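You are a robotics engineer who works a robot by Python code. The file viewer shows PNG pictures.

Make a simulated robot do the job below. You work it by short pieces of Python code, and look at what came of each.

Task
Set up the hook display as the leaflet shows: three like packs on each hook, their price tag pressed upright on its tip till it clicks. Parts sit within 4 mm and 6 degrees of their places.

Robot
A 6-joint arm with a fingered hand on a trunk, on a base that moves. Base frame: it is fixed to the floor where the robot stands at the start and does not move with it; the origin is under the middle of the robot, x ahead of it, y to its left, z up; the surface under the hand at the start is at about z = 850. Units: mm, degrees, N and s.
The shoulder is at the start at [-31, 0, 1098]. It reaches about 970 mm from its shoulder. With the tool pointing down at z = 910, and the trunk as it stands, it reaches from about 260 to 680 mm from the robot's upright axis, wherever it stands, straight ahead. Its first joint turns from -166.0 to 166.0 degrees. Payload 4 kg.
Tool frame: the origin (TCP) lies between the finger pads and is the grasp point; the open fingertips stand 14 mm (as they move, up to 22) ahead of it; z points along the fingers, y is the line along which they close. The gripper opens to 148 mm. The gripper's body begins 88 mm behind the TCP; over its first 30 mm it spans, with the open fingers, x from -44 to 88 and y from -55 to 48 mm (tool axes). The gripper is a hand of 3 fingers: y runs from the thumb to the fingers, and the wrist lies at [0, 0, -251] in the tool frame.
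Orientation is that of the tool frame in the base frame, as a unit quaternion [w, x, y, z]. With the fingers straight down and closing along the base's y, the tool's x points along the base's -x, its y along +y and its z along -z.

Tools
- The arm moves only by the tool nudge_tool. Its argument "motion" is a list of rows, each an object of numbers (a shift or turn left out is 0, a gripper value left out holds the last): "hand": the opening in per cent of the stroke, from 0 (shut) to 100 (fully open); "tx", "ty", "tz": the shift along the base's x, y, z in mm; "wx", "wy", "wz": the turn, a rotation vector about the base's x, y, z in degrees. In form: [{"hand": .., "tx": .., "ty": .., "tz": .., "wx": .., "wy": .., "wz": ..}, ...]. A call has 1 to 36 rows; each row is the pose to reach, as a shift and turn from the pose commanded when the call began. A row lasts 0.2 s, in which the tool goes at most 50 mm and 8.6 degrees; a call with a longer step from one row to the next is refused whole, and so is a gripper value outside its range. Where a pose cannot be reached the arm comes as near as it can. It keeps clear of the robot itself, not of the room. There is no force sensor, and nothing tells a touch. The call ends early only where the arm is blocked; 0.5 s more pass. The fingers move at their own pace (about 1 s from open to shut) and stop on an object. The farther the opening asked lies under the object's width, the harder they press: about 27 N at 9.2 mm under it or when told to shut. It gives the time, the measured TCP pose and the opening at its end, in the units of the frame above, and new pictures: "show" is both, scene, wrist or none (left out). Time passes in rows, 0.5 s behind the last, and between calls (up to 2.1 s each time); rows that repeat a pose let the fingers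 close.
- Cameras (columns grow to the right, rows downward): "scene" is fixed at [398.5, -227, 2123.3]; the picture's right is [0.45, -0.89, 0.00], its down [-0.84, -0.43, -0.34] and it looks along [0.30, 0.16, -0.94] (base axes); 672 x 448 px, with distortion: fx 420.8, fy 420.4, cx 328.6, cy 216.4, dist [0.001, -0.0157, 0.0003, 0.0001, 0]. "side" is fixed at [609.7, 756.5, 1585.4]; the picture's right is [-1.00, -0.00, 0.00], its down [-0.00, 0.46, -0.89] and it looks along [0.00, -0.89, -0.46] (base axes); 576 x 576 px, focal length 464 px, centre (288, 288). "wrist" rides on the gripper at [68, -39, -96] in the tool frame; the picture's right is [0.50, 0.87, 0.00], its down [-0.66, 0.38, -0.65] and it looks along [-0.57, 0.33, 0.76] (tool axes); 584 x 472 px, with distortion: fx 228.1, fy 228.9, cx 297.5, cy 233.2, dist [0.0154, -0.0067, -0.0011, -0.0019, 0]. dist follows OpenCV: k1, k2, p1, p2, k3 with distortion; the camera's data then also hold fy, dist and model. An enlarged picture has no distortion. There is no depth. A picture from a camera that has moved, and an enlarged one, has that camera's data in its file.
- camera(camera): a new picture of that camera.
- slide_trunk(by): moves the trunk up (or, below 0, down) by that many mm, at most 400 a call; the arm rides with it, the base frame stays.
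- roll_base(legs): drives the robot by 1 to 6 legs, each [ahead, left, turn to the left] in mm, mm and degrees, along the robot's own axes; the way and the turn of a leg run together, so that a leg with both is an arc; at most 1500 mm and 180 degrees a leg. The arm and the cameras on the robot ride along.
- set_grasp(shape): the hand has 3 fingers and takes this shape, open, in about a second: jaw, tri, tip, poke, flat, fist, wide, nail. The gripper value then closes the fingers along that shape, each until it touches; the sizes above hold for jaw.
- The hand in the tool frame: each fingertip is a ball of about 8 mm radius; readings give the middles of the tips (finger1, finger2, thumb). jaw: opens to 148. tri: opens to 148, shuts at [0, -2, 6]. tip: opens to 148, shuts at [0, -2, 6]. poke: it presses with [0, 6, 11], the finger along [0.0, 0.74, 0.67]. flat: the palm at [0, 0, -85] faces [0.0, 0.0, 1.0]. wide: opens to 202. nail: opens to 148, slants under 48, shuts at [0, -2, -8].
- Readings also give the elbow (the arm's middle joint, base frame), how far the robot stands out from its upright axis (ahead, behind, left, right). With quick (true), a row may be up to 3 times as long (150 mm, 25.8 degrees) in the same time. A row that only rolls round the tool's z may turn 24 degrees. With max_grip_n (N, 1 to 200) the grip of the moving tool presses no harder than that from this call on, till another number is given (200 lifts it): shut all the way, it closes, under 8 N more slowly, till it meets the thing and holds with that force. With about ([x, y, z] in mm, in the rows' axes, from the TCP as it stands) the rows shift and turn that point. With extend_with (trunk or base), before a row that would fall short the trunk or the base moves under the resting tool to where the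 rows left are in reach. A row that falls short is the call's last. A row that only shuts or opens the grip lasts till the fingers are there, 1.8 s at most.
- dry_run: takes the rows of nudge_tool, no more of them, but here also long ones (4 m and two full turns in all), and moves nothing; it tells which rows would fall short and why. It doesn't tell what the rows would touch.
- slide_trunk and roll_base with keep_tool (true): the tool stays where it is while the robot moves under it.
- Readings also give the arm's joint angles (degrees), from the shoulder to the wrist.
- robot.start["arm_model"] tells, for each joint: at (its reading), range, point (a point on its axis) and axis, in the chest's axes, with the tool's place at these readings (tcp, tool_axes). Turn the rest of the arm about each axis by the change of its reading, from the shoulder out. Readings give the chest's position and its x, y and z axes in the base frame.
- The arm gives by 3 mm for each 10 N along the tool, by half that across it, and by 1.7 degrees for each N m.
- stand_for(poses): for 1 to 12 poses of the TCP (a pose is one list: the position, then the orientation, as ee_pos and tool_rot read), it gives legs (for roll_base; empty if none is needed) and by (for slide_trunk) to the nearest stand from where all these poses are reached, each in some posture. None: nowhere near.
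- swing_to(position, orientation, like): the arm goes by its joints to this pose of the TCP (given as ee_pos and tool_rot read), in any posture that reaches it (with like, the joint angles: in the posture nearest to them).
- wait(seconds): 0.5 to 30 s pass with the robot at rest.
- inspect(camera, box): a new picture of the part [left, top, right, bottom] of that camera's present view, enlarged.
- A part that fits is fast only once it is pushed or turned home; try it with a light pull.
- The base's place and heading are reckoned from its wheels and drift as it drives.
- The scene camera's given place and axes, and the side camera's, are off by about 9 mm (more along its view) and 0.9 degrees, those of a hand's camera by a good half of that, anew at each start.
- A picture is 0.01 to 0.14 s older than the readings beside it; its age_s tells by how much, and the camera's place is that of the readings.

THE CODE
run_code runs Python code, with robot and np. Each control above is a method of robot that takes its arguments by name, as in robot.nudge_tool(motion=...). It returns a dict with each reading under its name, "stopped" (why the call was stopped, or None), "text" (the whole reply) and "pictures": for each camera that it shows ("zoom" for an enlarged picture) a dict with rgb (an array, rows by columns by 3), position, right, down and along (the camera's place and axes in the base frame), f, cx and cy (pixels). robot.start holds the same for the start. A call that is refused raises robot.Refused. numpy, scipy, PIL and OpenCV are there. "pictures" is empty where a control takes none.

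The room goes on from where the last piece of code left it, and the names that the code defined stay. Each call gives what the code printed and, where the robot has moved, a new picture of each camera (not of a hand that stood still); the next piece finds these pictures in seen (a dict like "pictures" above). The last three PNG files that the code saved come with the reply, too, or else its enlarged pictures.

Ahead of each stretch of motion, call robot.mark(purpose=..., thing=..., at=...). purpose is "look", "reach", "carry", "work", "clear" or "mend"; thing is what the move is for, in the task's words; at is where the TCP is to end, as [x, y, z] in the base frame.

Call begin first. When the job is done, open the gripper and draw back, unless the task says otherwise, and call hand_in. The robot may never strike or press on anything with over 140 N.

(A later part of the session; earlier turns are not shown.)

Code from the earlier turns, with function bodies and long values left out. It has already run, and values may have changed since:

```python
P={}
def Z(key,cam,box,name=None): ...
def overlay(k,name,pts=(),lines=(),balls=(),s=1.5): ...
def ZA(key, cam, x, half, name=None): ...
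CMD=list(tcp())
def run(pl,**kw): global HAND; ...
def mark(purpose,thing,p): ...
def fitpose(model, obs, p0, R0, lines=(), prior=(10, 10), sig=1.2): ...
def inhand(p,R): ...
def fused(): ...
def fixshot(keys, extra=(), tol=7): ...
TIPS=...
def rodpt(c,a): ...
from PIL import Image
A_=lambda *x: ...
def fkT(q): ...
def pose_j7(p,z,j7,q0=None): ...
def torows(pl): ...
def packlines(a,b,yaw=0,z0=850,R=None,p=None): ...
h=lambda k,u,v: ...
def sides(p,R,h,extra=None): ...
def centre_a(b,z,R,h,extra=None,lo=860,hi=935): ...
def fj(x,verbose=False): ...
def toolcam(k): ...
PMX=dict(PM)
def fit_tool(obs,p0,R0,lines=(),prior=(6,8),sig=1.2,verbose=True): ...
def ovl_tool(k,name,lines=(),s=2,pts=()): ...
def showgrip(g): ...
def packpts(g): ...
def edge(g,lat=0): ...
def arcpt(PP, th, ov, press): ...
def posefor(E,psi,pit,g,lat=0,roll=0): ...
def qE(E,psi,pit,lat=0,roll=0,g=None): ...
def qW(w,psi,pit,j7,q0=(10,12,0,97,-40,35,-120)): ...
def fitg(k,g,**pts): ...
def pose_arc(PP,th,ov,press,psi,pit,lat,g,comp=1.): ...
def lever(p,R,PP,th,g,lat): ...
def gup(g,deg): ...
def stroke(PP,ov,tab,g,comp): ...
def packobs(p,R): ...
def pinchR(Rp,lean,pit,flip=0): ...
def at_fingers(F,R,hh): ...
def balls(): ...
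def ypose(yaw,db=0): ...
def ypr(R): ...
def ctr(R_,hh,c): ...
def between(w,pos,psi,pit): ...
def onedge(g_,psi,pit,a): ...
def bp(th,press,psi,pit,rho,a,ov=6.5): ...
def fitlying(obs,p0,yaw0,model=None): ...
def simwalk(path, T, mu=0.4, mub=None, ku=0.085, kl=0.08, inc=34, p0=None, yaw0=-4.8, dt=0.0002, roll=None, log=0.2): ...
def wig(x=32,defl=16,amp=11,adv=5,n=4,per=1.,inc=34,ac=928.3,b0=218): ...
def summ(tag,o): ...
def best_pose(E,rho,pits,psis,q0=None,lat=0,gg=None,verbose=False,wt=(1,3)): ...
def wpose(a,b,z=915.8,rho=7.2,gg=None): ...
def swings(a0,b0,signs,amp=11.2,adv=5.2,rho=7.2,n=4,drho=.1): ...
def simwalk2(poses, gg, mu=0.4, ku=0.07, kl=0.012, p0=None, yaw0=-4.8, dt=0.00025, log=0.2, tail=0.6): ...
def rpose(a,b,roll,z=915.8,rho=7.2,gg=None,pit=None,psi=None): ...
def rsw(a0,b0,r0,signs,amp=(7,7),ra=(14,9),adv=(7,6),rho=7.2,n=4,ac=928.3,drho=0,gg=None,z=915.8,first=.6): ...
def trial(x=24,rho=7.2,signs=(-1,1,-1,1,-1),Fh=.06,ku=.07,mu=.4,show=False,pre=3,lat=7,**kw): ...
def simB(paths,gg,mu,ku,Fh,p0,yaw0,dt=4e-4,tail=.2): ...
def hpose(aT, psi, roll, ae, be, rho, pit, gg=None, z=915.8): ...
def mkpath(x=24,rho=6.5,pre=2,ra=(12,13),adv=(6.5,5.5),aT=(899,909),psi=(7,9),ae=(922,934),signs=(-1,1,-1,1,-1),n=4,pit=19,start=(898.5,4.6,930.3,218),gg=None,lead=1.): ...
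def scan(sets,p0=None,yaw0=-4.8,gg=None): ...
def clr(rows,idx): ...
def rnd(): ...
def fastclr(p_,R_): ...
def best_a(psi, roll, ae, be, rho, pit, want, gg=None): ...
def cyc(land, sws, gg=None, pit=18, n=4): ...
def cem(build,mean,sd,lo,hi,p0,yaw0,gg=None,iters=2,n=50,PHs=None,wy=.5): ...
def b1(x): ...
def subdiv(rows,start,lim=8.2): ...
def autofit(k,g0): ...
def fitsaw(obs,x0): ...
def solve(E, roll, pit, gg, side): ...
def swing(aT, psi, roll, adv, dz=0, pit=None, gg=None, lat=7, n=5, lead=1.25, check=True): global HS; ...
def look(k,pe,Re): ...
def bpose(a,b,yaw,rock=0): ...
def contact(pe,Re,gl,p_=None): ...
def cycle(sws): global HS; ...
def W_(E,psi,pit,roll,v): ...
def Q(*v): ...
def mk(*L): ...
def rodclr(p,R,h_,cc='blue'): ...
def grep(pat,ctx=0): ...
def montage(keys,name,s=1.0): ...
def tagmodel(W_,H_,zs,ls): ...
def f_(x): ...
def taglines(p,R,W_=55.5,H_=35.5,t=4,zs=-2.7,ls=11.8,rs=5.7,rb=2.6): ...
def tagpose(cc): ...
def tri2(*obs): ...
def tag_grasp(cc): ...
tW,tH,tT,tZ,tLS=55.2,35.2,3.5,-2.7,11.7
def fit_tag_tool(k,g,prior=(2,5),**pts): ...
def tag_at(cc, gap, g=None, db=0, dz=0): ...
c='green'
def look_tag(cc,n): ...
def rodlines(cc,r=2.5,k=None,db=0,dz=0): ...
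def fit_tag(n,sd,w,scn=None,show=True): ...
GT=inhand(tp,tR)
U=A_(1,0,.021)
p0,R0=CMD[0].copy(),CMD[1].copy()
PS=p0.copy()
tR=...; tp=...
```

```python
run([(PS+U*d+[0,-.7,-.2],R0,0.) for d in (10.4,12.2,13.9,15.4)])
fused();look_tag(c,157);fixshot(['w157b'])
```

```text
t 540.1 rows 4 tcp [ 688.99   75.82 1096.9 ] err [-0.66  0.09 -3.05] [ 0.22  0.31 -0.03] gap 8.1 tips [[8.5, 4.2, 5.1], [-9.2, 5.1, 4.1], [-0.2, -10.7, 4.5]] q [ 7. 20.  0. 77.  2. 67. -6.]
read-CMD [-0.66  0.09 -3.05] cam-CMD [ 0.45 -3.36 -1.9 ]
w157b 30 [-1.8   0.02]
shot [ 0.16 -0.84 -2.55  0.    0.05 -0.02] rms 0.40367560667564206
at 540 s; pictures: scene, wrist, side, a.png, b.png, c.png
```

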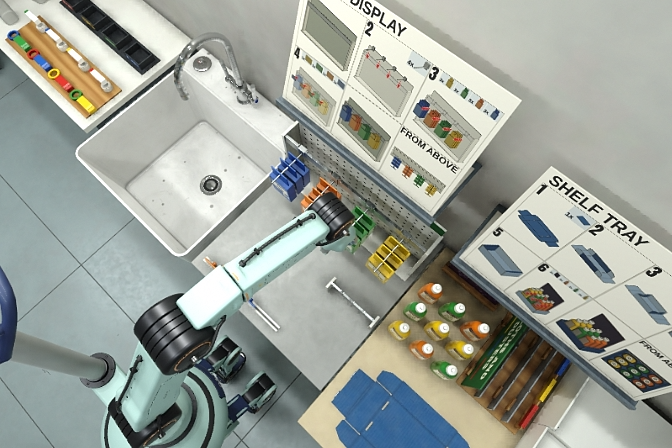

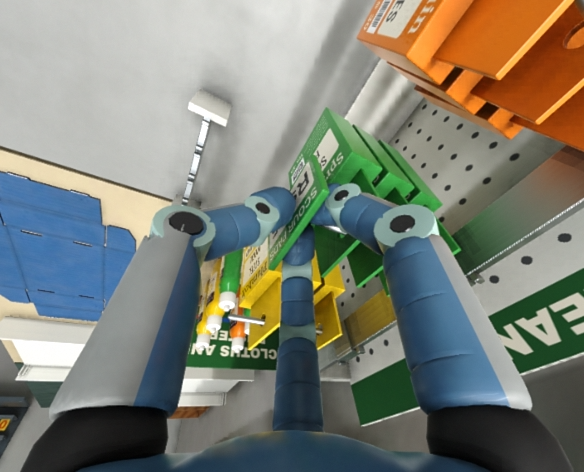

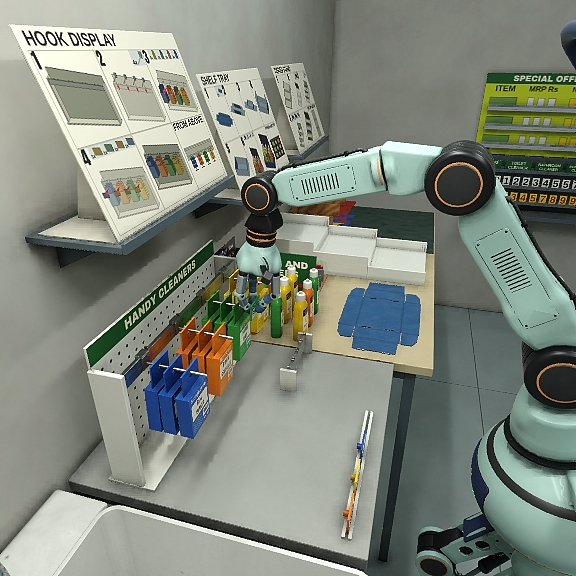

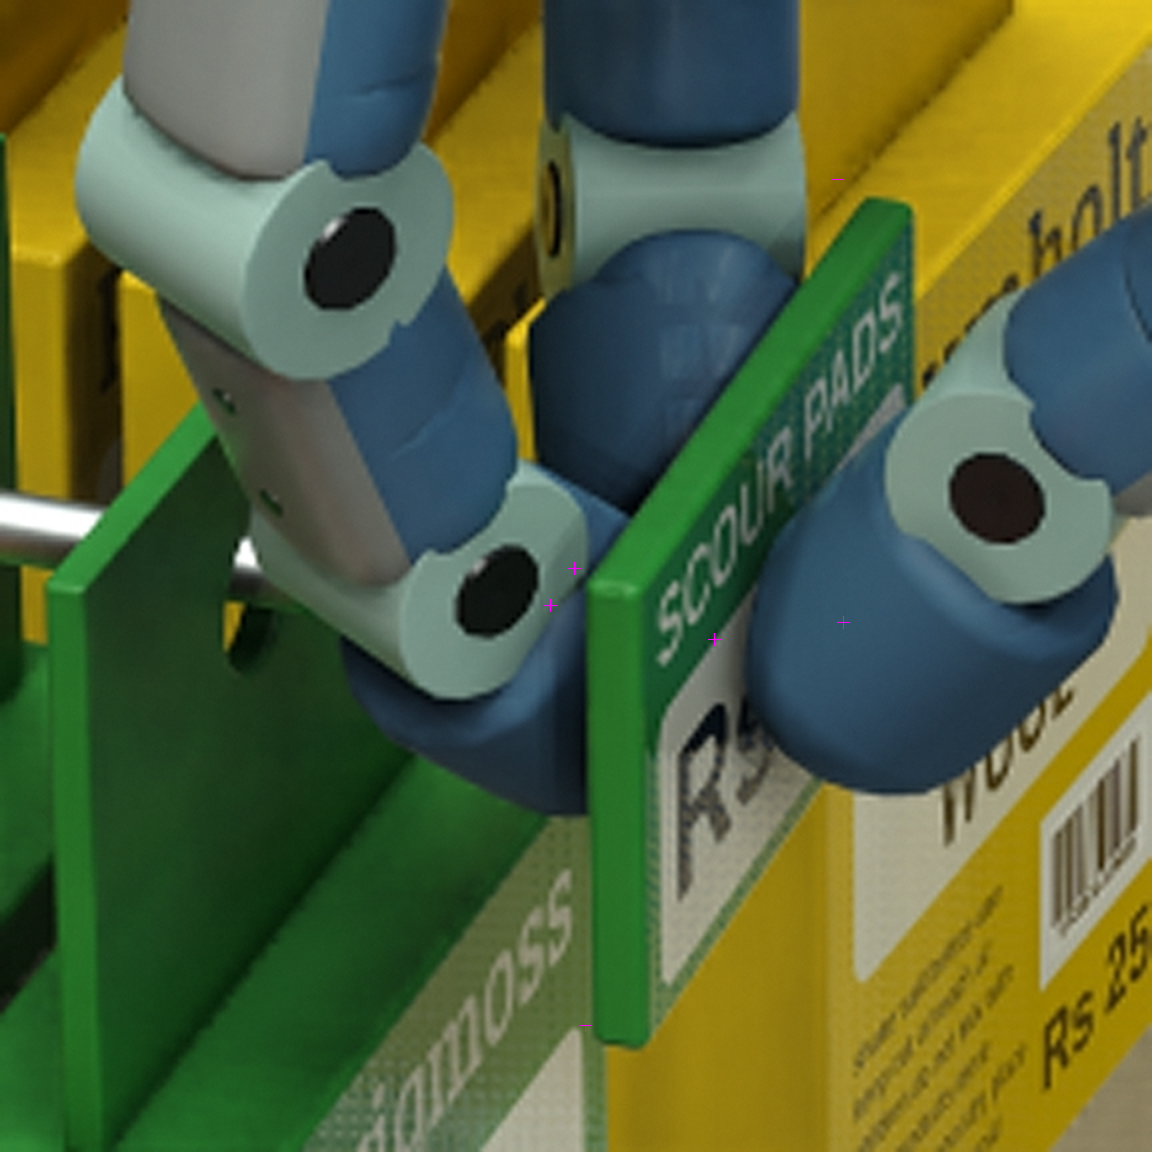

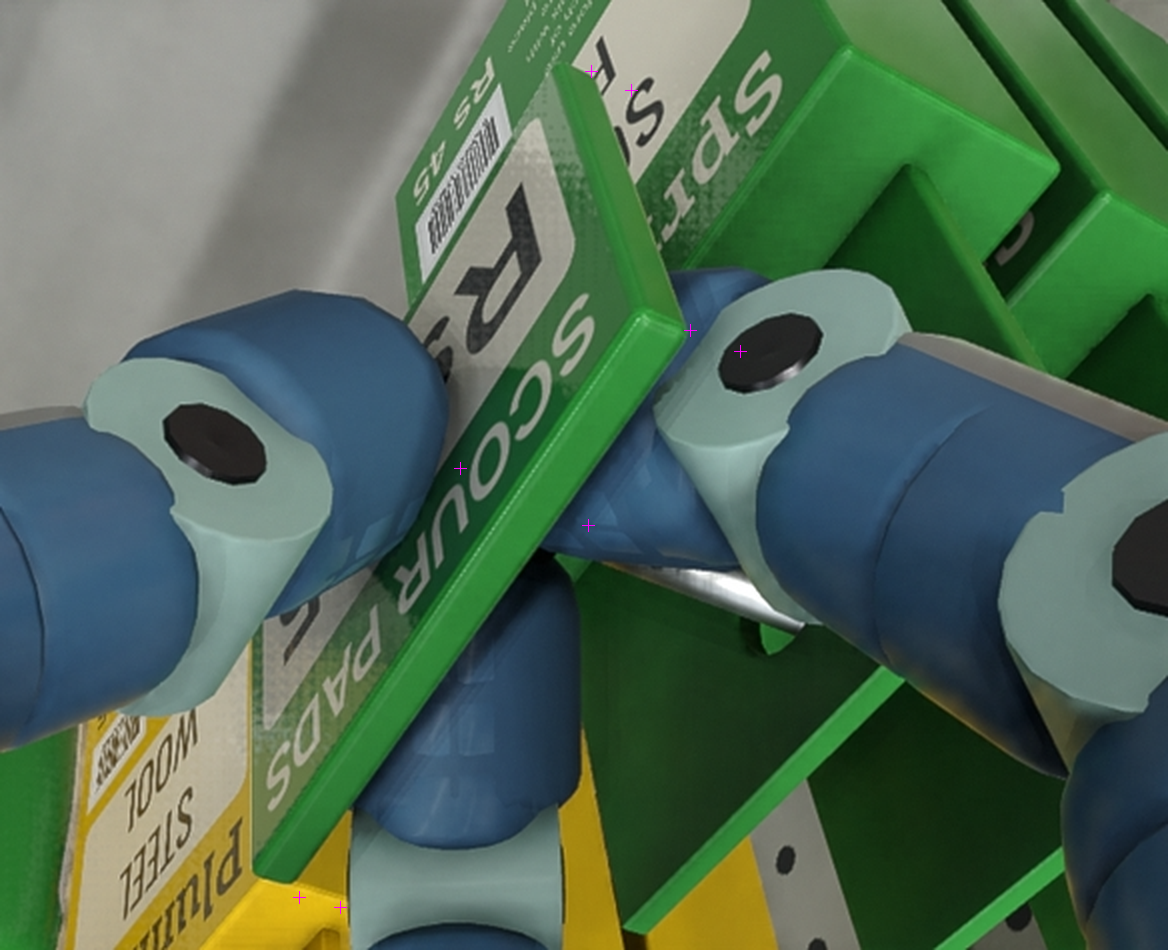

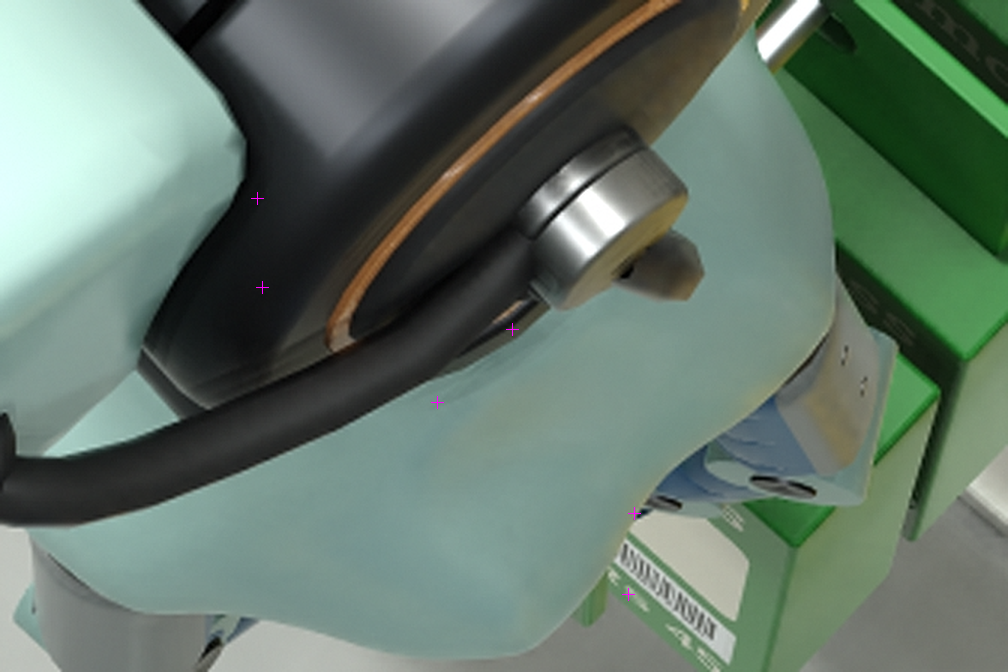

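```python
tp,tR=fit_tag(157,dict(TL=(615,586),TR=(888,202),BL=(621,1043)),dict(FTL=(639,310),RTL=(684,331),FTR=(253,869),RTR=(293,882),FBL=(554,61)),dict(FBR=(586,627)),show=False)
ZA('sd157h','side',rodpt(c,800)+[0,0,0],30,'a.png');ZA('sc157h','scene',rodpt(c,790)+[0,0,0],40,'c.png')
```

```text
fit [ 685.72   73.4  1091.21] rot [-0.22 -2.13  0.04] rms 1.8583990922947118 sd [0.13 0.15 0.23 0.27 0.35 0.21]
SE [ 697.51   73.4  1088.94] - rod [ 0.    0.25 -0.24] gap -8.21349713596453
at 540 s; pictures: a.png, c.png
```

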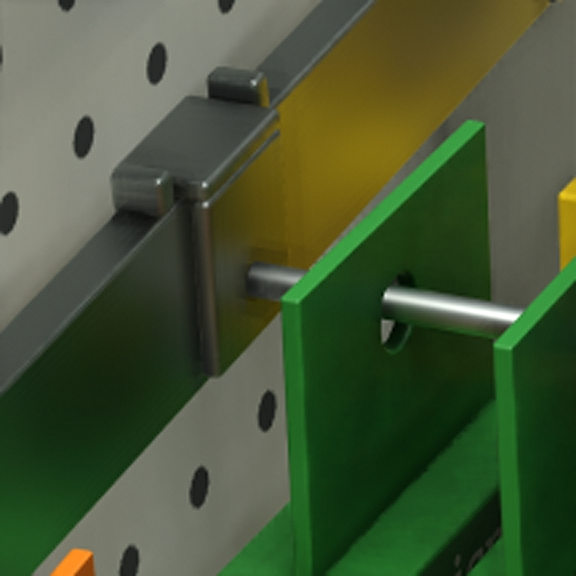

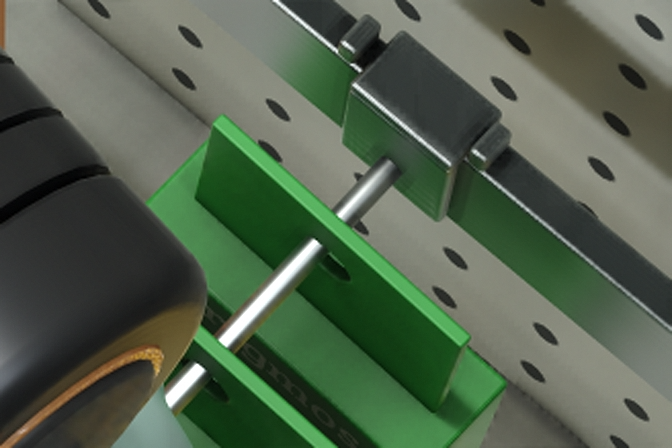

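```python
run([(PS+U*d+[0,-.7,-.2],R0,0.) for d in (17.2,19.0)],max_grip_n=32)
fused()
q_=P['sd157'];
def same(key,ref,cam,box): return Z(key,cam,box)
tpF=tp.copy()
ZA('sd158','side',A_(696,73.4,1091),36);overlay('sd158','a.png',lines=taglines(tp,tR,tW,tH,tT)+rodlines(c,k='sd158'),s=2)
ZA('sd158h','side',rodpt(c,800)+[0,0,0],30,'b.png')
```

```text
t 540.9 rows 2 tcp [ 689.32   73.74 1098.3 ] err [-3.92 -1.99 -1.73] [ 0.25  0.72 -0.03] gap 8.2 tips [[7.6, 3.6, 4.7], [-8.9, 4.8, 3.5], [-0.2, -10.7, 4.5]] q [ 7. 21.  0. 76.  2. 67. -6.]
read-CMD [-3.92 -1.99 -1.73] cam-CMD [-2.08 -3.16 -0.27]
at 541 s; pictures: scene, wrist, side, a.png, b.png
```

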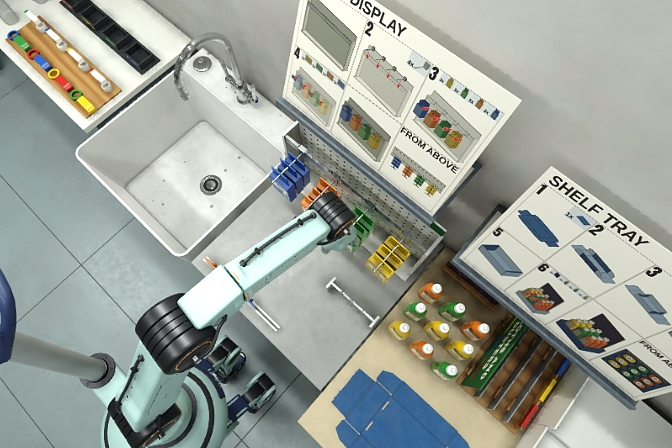

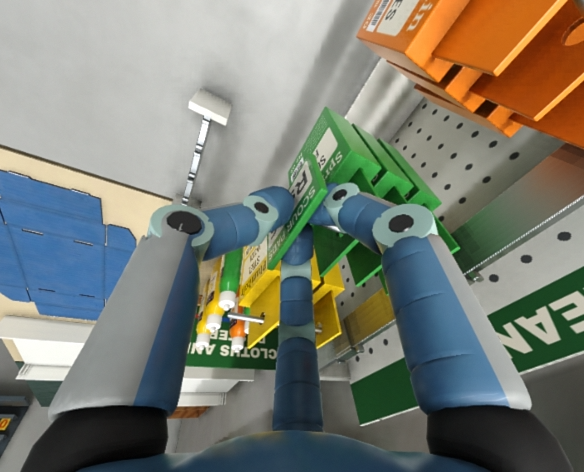

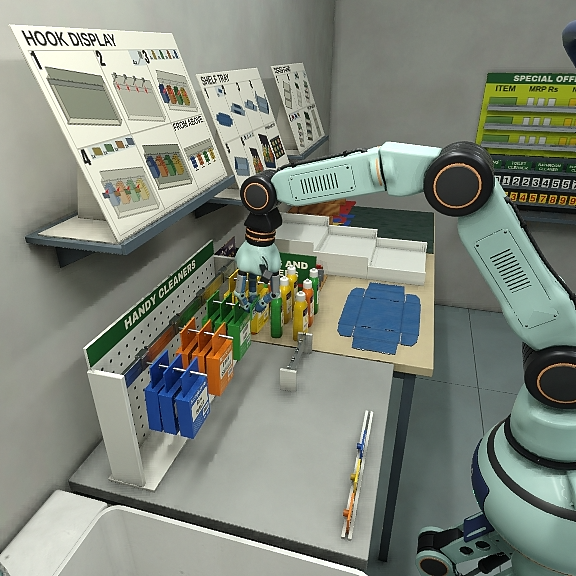

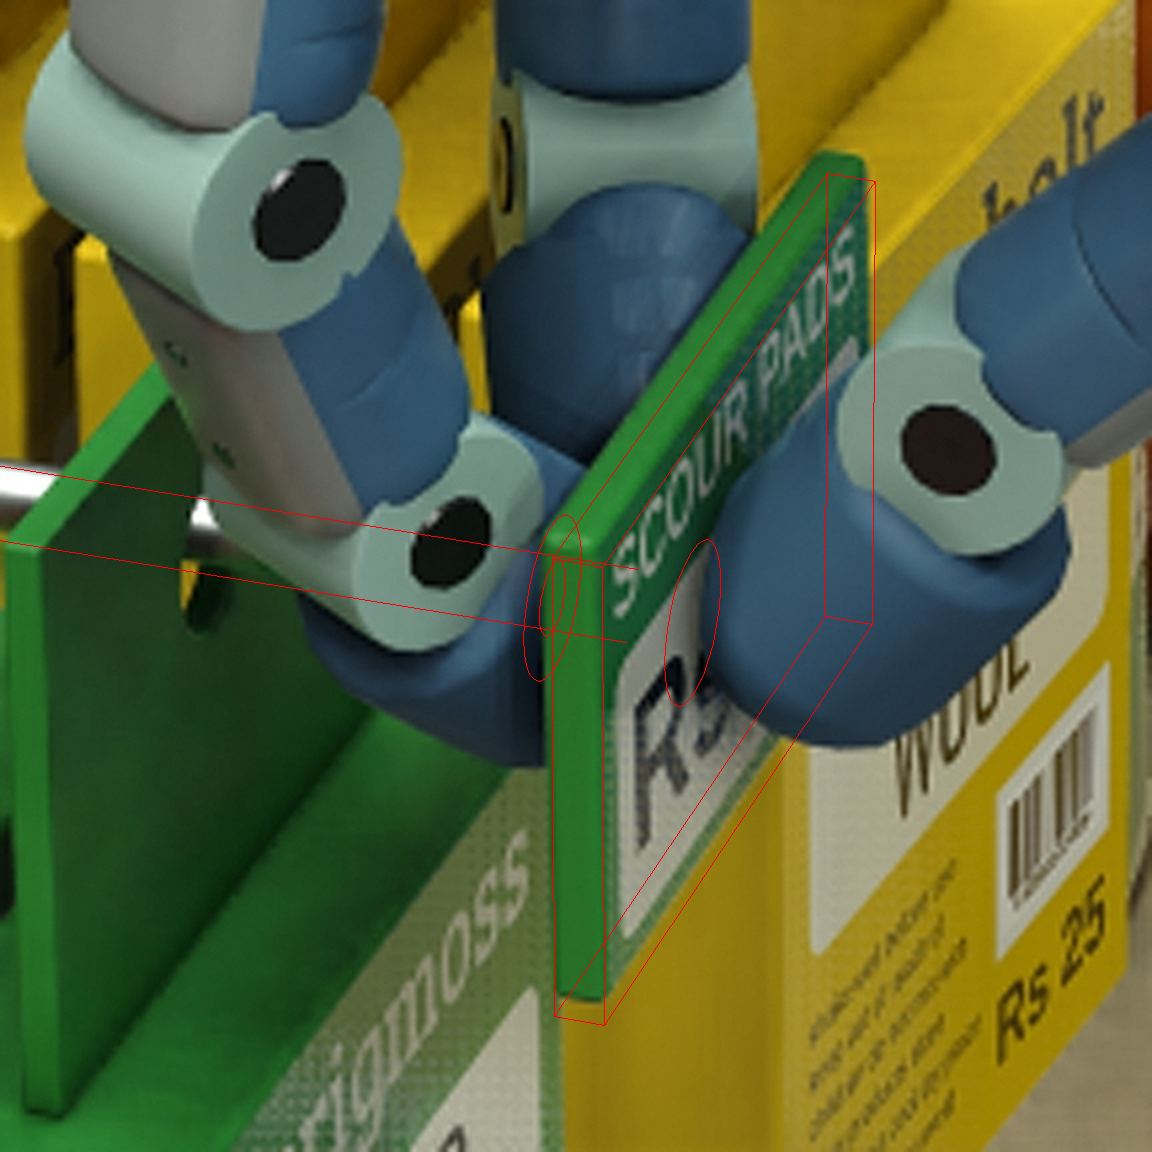

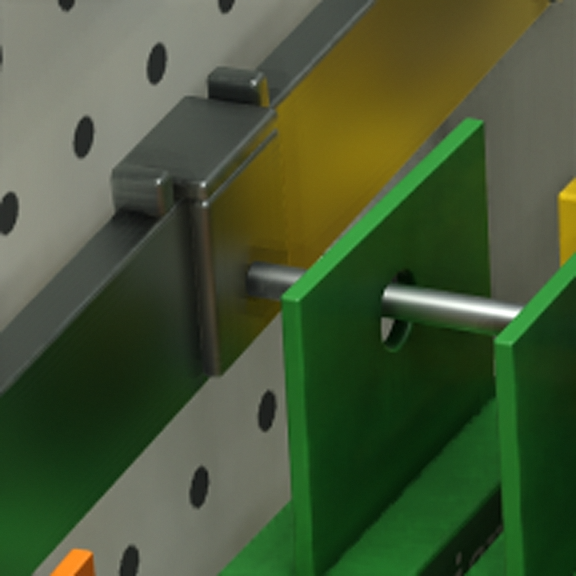

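```python
run([(PS+U*d+[0,-.5,-.2],R0,0.) for d in (15,11.5,9.2)],max_grip_n=22)
fused()
ZA('sd159','side',A_(696,73.4,1091),36);overlay('sd159','a.png',lines=taglines(tp,tR,tW,tH,tT)+rodlines(c,k='sd159'),s=2)
ZA('sd159h','side',rodpt(c,800)+[0,0,0],30,'b.png')
```

```text
t 541.7 rows 3 tcp [ 687.69   74.86 1098.1 ] err [ 4.24 -1.06 -1.72] [ 0.2  -0.26 -0.03] gap 8.1 tips [[7.7, 5.1, 5.0], [-9.3, 6.3, 4.3], [-0.2, -7.8, 4.6]] q [ 7. 19.  0. 79.  2. 66. -6.]
read-CMD [ 4.24 -1.06 -1.72] cam-CMD [ 5.25 -1.49 -1.45]
at 542 s; pictures: scene, wrist, side, a.png, b.png
```

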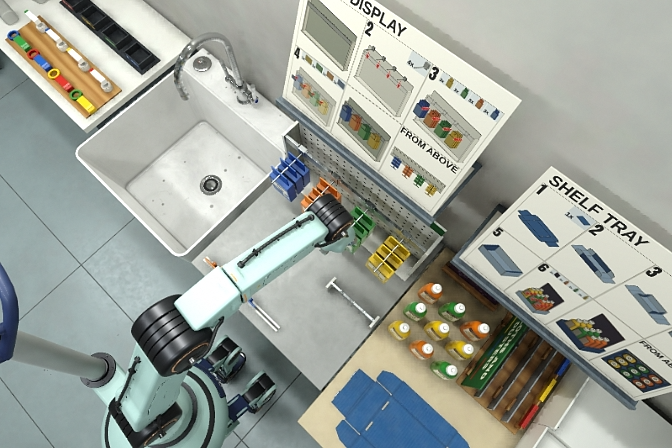

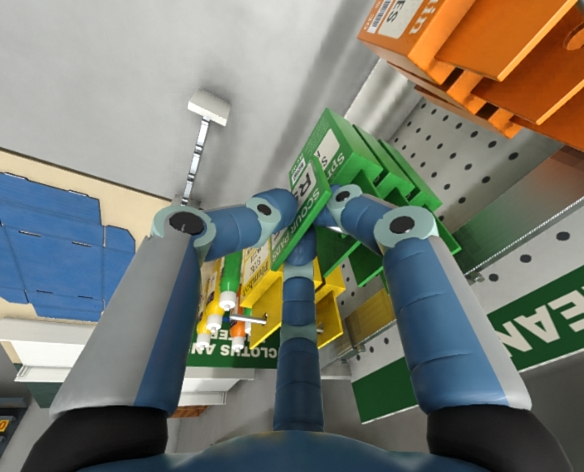

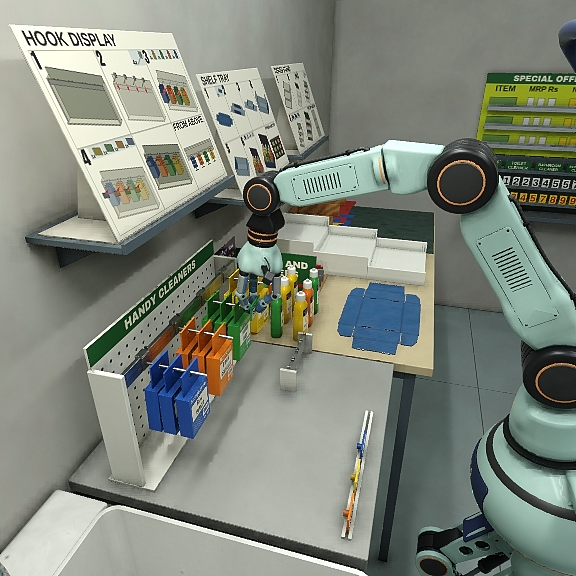

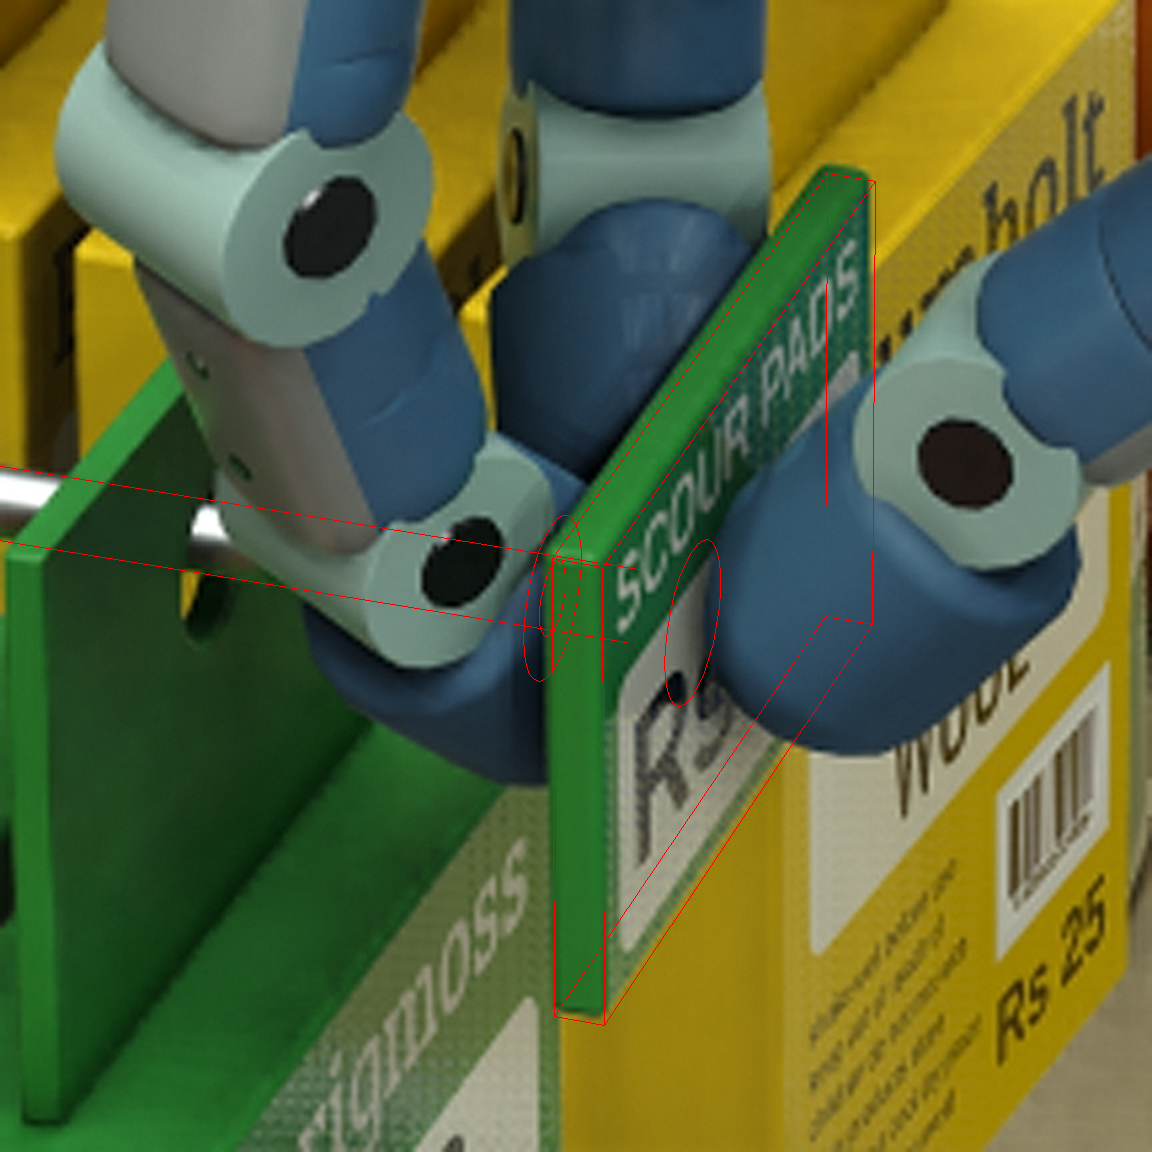

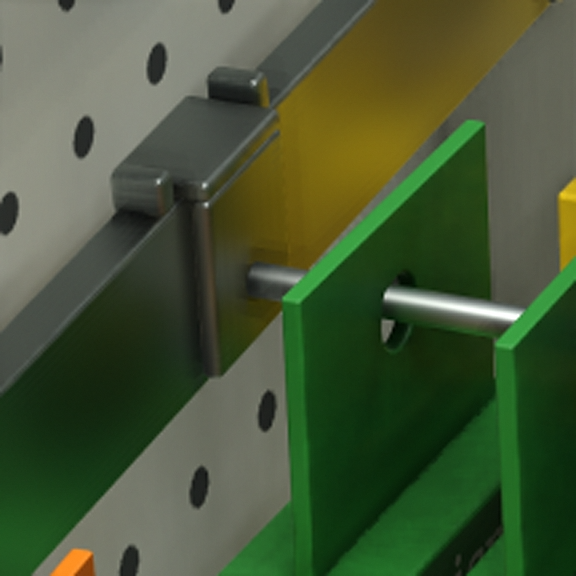

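```python
Z('w159','wrist',[245,145,385,280]);
a_=np.asarray(Image.fromarray(P['w156']['rgb']).resize((1168,950),Image.LANCZOS));b_=np.asarray(Image.fromarray(P['w159']['rgb']).resize((1168,950),Image.LANCZOS))
Image.fromarray(np.dstack([a_[...,1],b_[...,1],b_[...,1]])).save('a.png');Image.fromarray(b_).save('b.png')
```

```text
at 542 s; pictures: a.png, b.png
```

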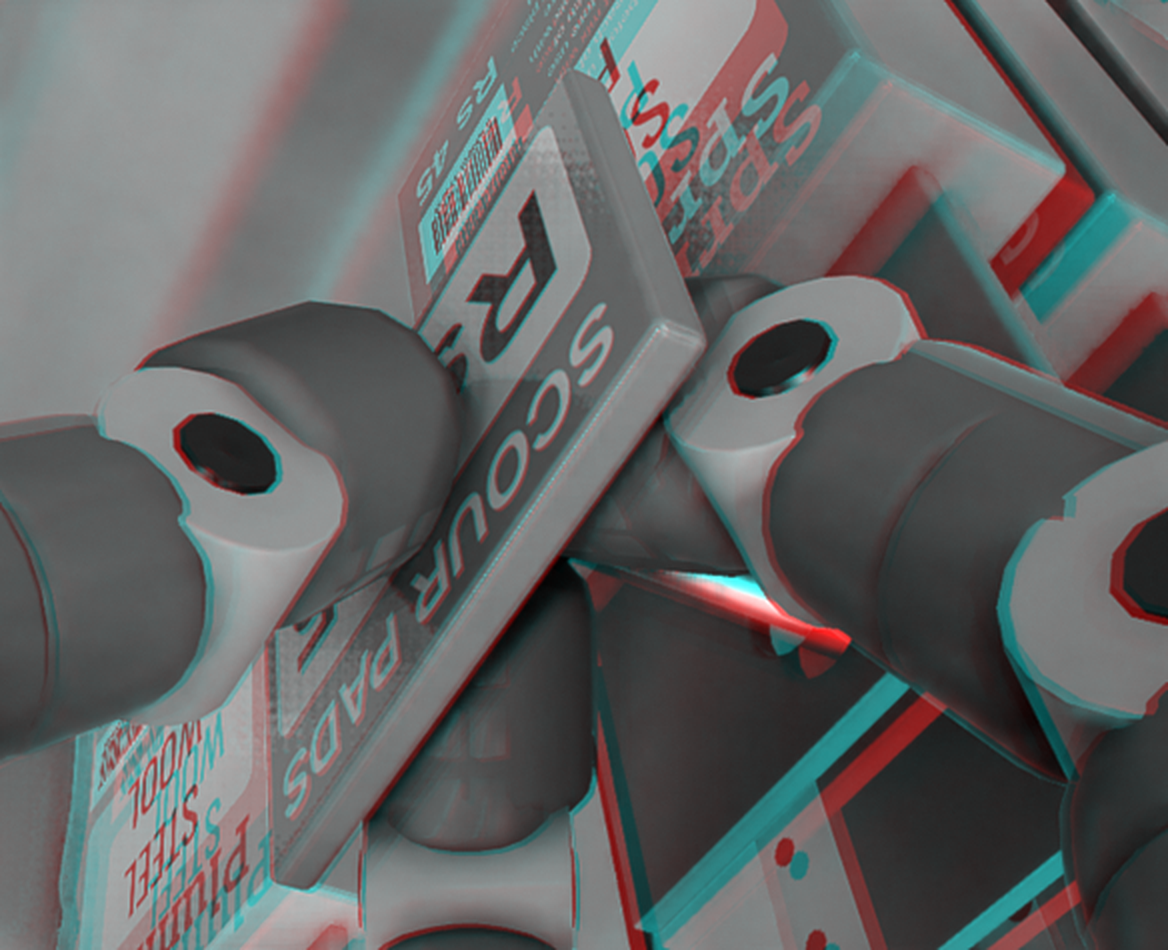

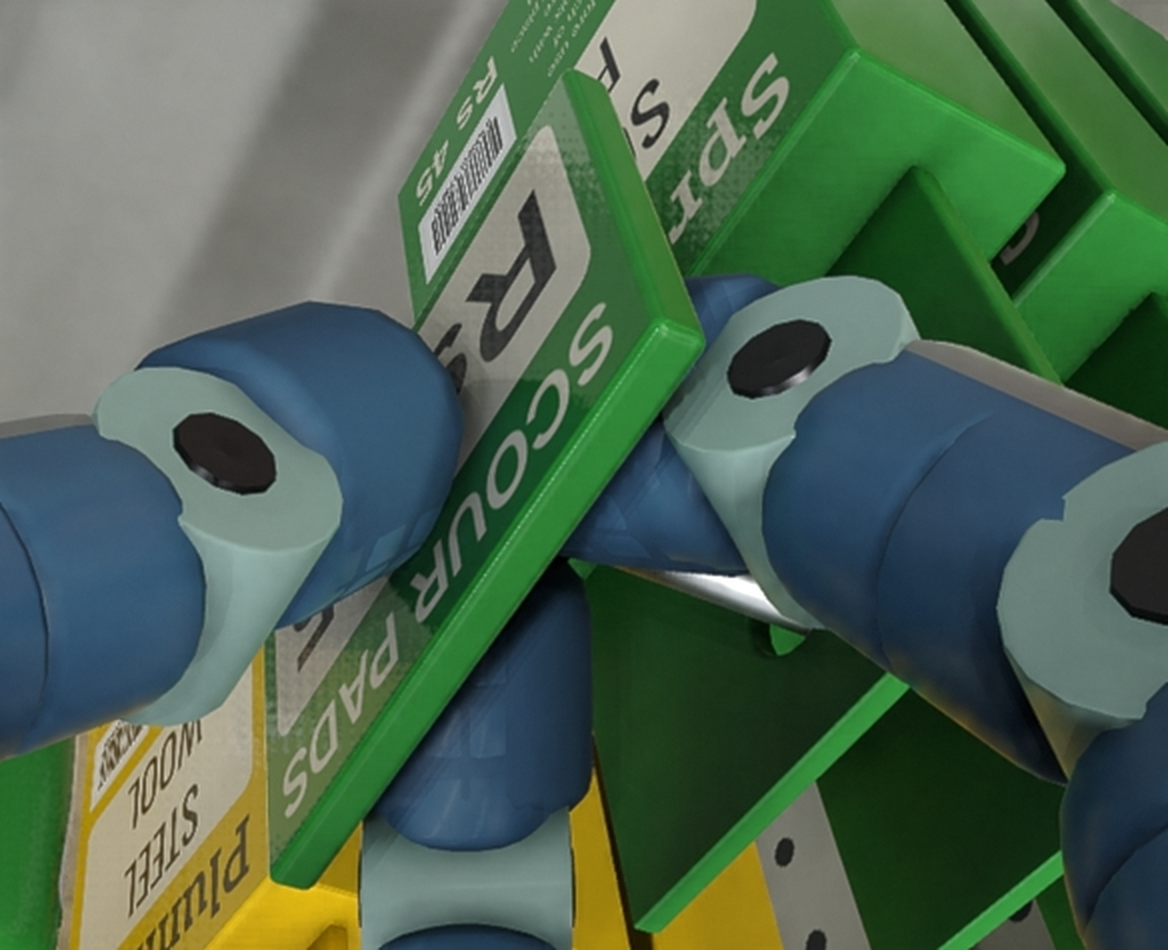

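```python
run([(PS+U*d+[0,-.5,-.2],R0,0.) for d in (7.2,)])
fused()
ZA('sd160','side',A_(696,73.4,1091),36);overlay('sd160','b.png',lines=taglines(tp,tR,tW,tH,tT)+rodlines(c,k='sd160'),s=2)
ZA('sd160h','side',rodpt(c,800)+[0,0,0],30,'c.png')
Z('w160','wrist',[245,145,385,280]);
def anag(k1,k2,name):
    a_,b_=[np.asarray(Image.fromarray(P[k]['rgb']).resize((P[k]['rgb'].shape[1]*2,P[k]['rgb'].shape[0]*2),Image.LANCZOS)) for k in (k1,k2)]
    Image.fromarray(np.dstack([a_[...,1],b_[...,1],b_[...,1]])).save(name)
anag('w156','w160','a.png')
```

```text
t 542.3 rows 1 tcp [ 684.16   75.29 1099.1 ] err [ 2.72 -0.64 -0.68] [ 0.27 -0.17 -0.03] gap 8.1 tips [[7.7, 5.1, 5.0], [-9.3, 6.3, 4.3], [-0.2, -7.8, 4.6]] q [ 7. 19.  0. 79.  2. 65. -6.]
read-CMD [ 2.72 -0.64 -0.68] cam-CMD [ 3.11 -1.08 -1.17]
at 542 s; pictures: scene, wrist, side, b.png, c.png, a.png
```

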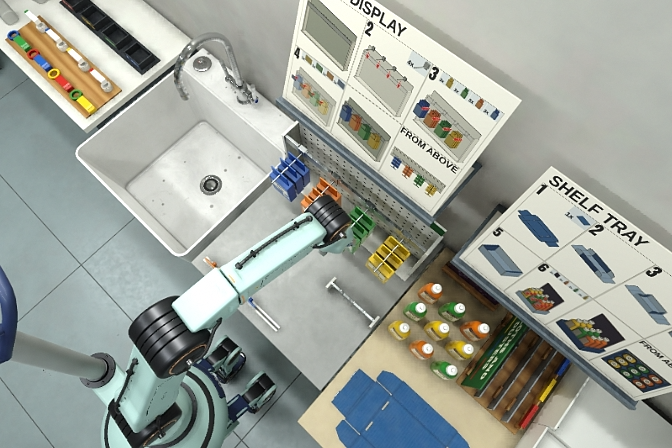

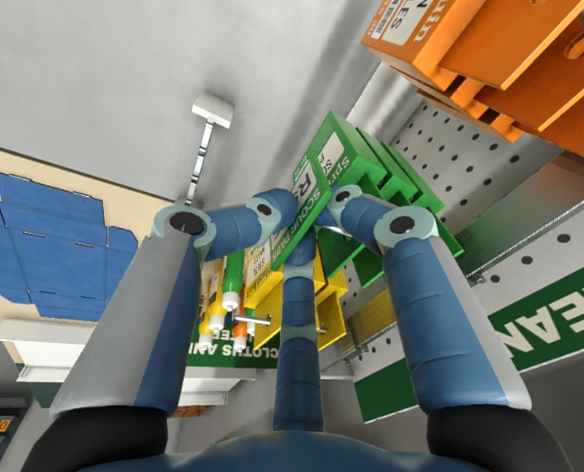

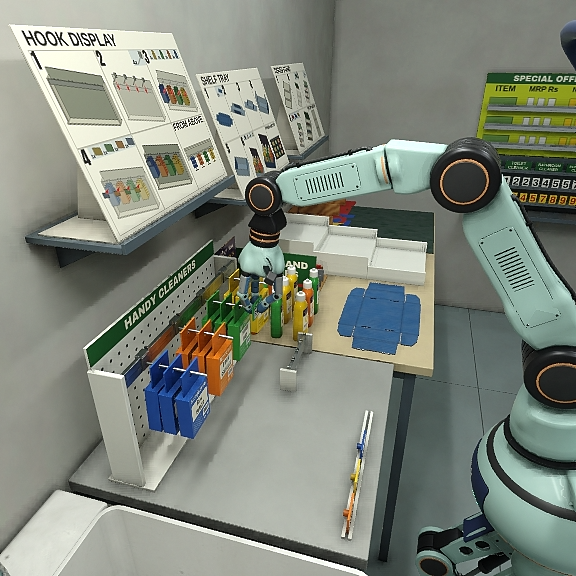

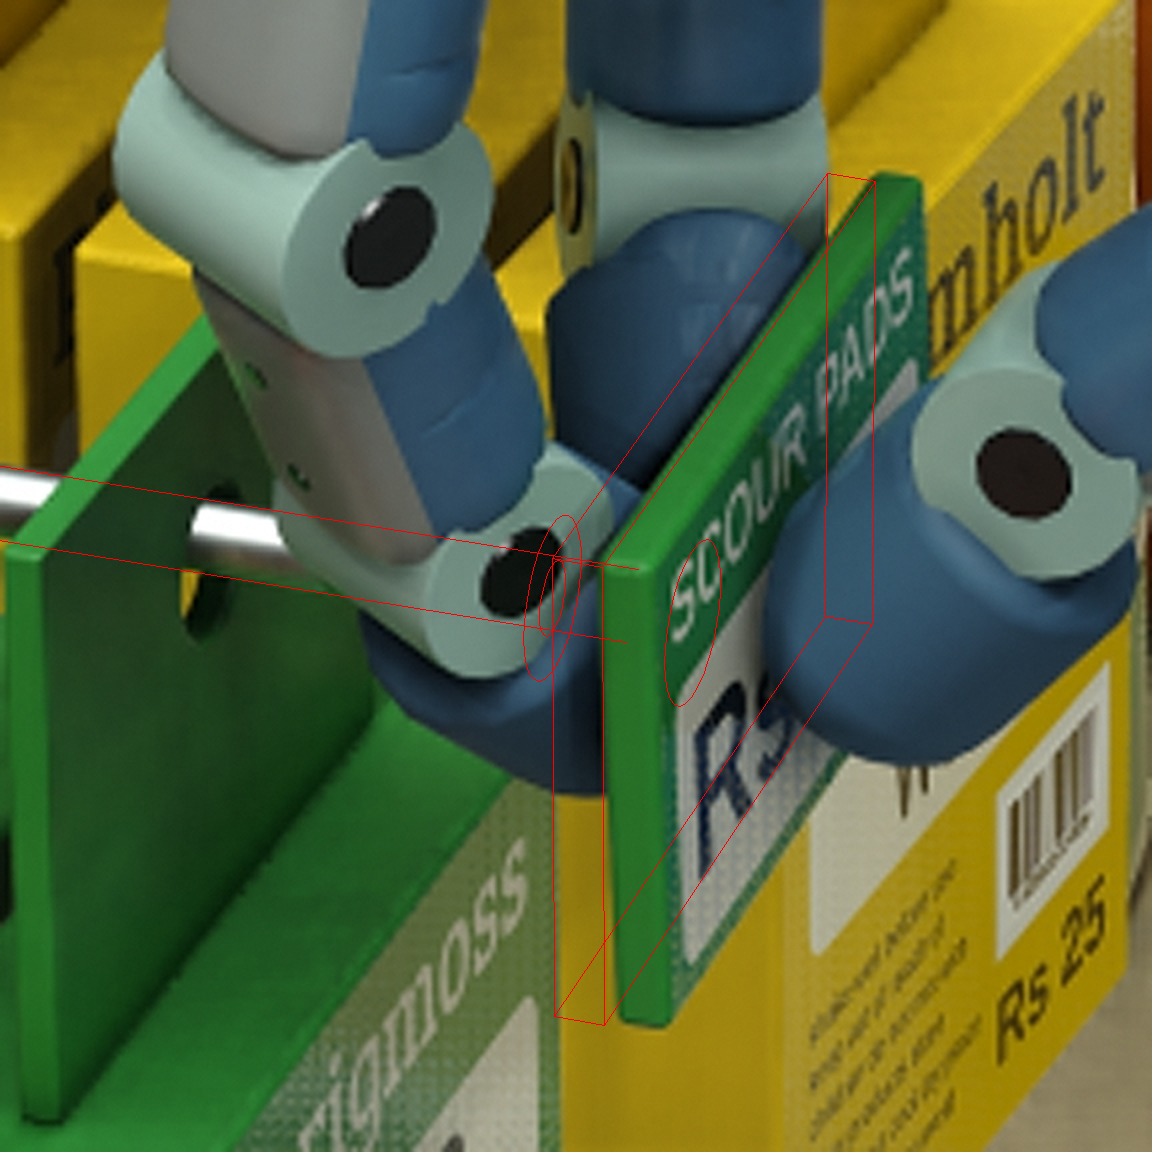

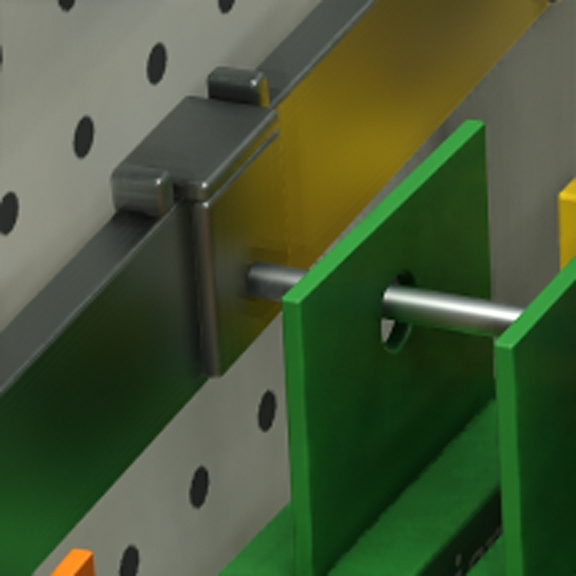

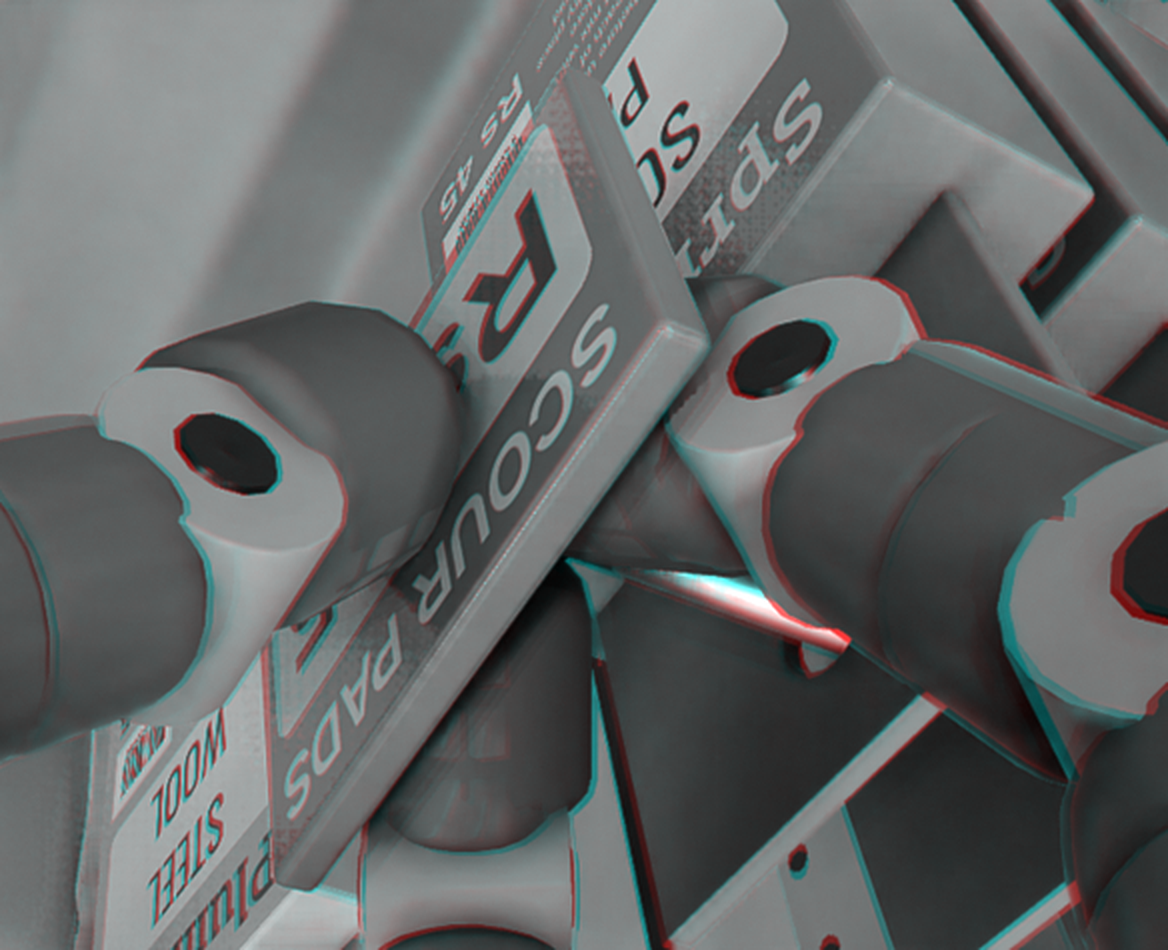

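```python
mark('mend','green price tag',PS+U*12)
run([(PS+U*d+[0,-.6,-.3],R0,0.) for d in (10,12.5,15,17.5,17.5)],max_grip_n=28)
fused()
ZA('sd161','side',A_(696,73.4,1091),36);overlay('sd161','a.png',lines=taglines(tp,tR,tW,tH,tT)+rodlines(c,k='sd161'),s=1.5)
run([(PS+U*d+[0,-.5,-.2],R0,0.) for d in (14,11.2,9.7)])
fused()
ZA('sd162','side',A_(696,73.4,1091),36);overlay('sd162','b.png',lines=taglines(tp,tR,tW,tH,tT)+rodlines(c,k='sd162'),s=1.5)
```

```text
t 543.3 rows 5 tcp [ 689.39   74.68 1098.2 ] err [-2.36 -1.14 -1.7 ] [ 0.24  0.15 -0.03] gap 8.1 tips [[8.1, 3.9, 4.5], [-9.8, 4.1, 4.5], [0.3, -10.8, 5.7]] q [ 6. 20.  0. 77.  2. 67. -6.]
read-CMD [-2.36 -1.14 -1.7 ] cam-CMD [-1.72 -2.17  0.28]
t 544.2 rows 3 tcp [ 688.29   75.33 1097.1 ] err [ 4.35 -0.6  -2.73] [ 0.11 -0.19 -0.04] gap 8.4 tips [[7.8, 5.1, 5.0], [-10.7, 4.7, 5.1], [-0.4, -8.3, 4.2]] q [ 6. 20.  0. 78.  2. 66. -6.]
read-CMD [ 4.35 -0.6  -2.73] cam-CMD [ 5.91 -1.41 -1.32]
at 544 s; pictures: scene, wrist, side, a.png, b.png
```

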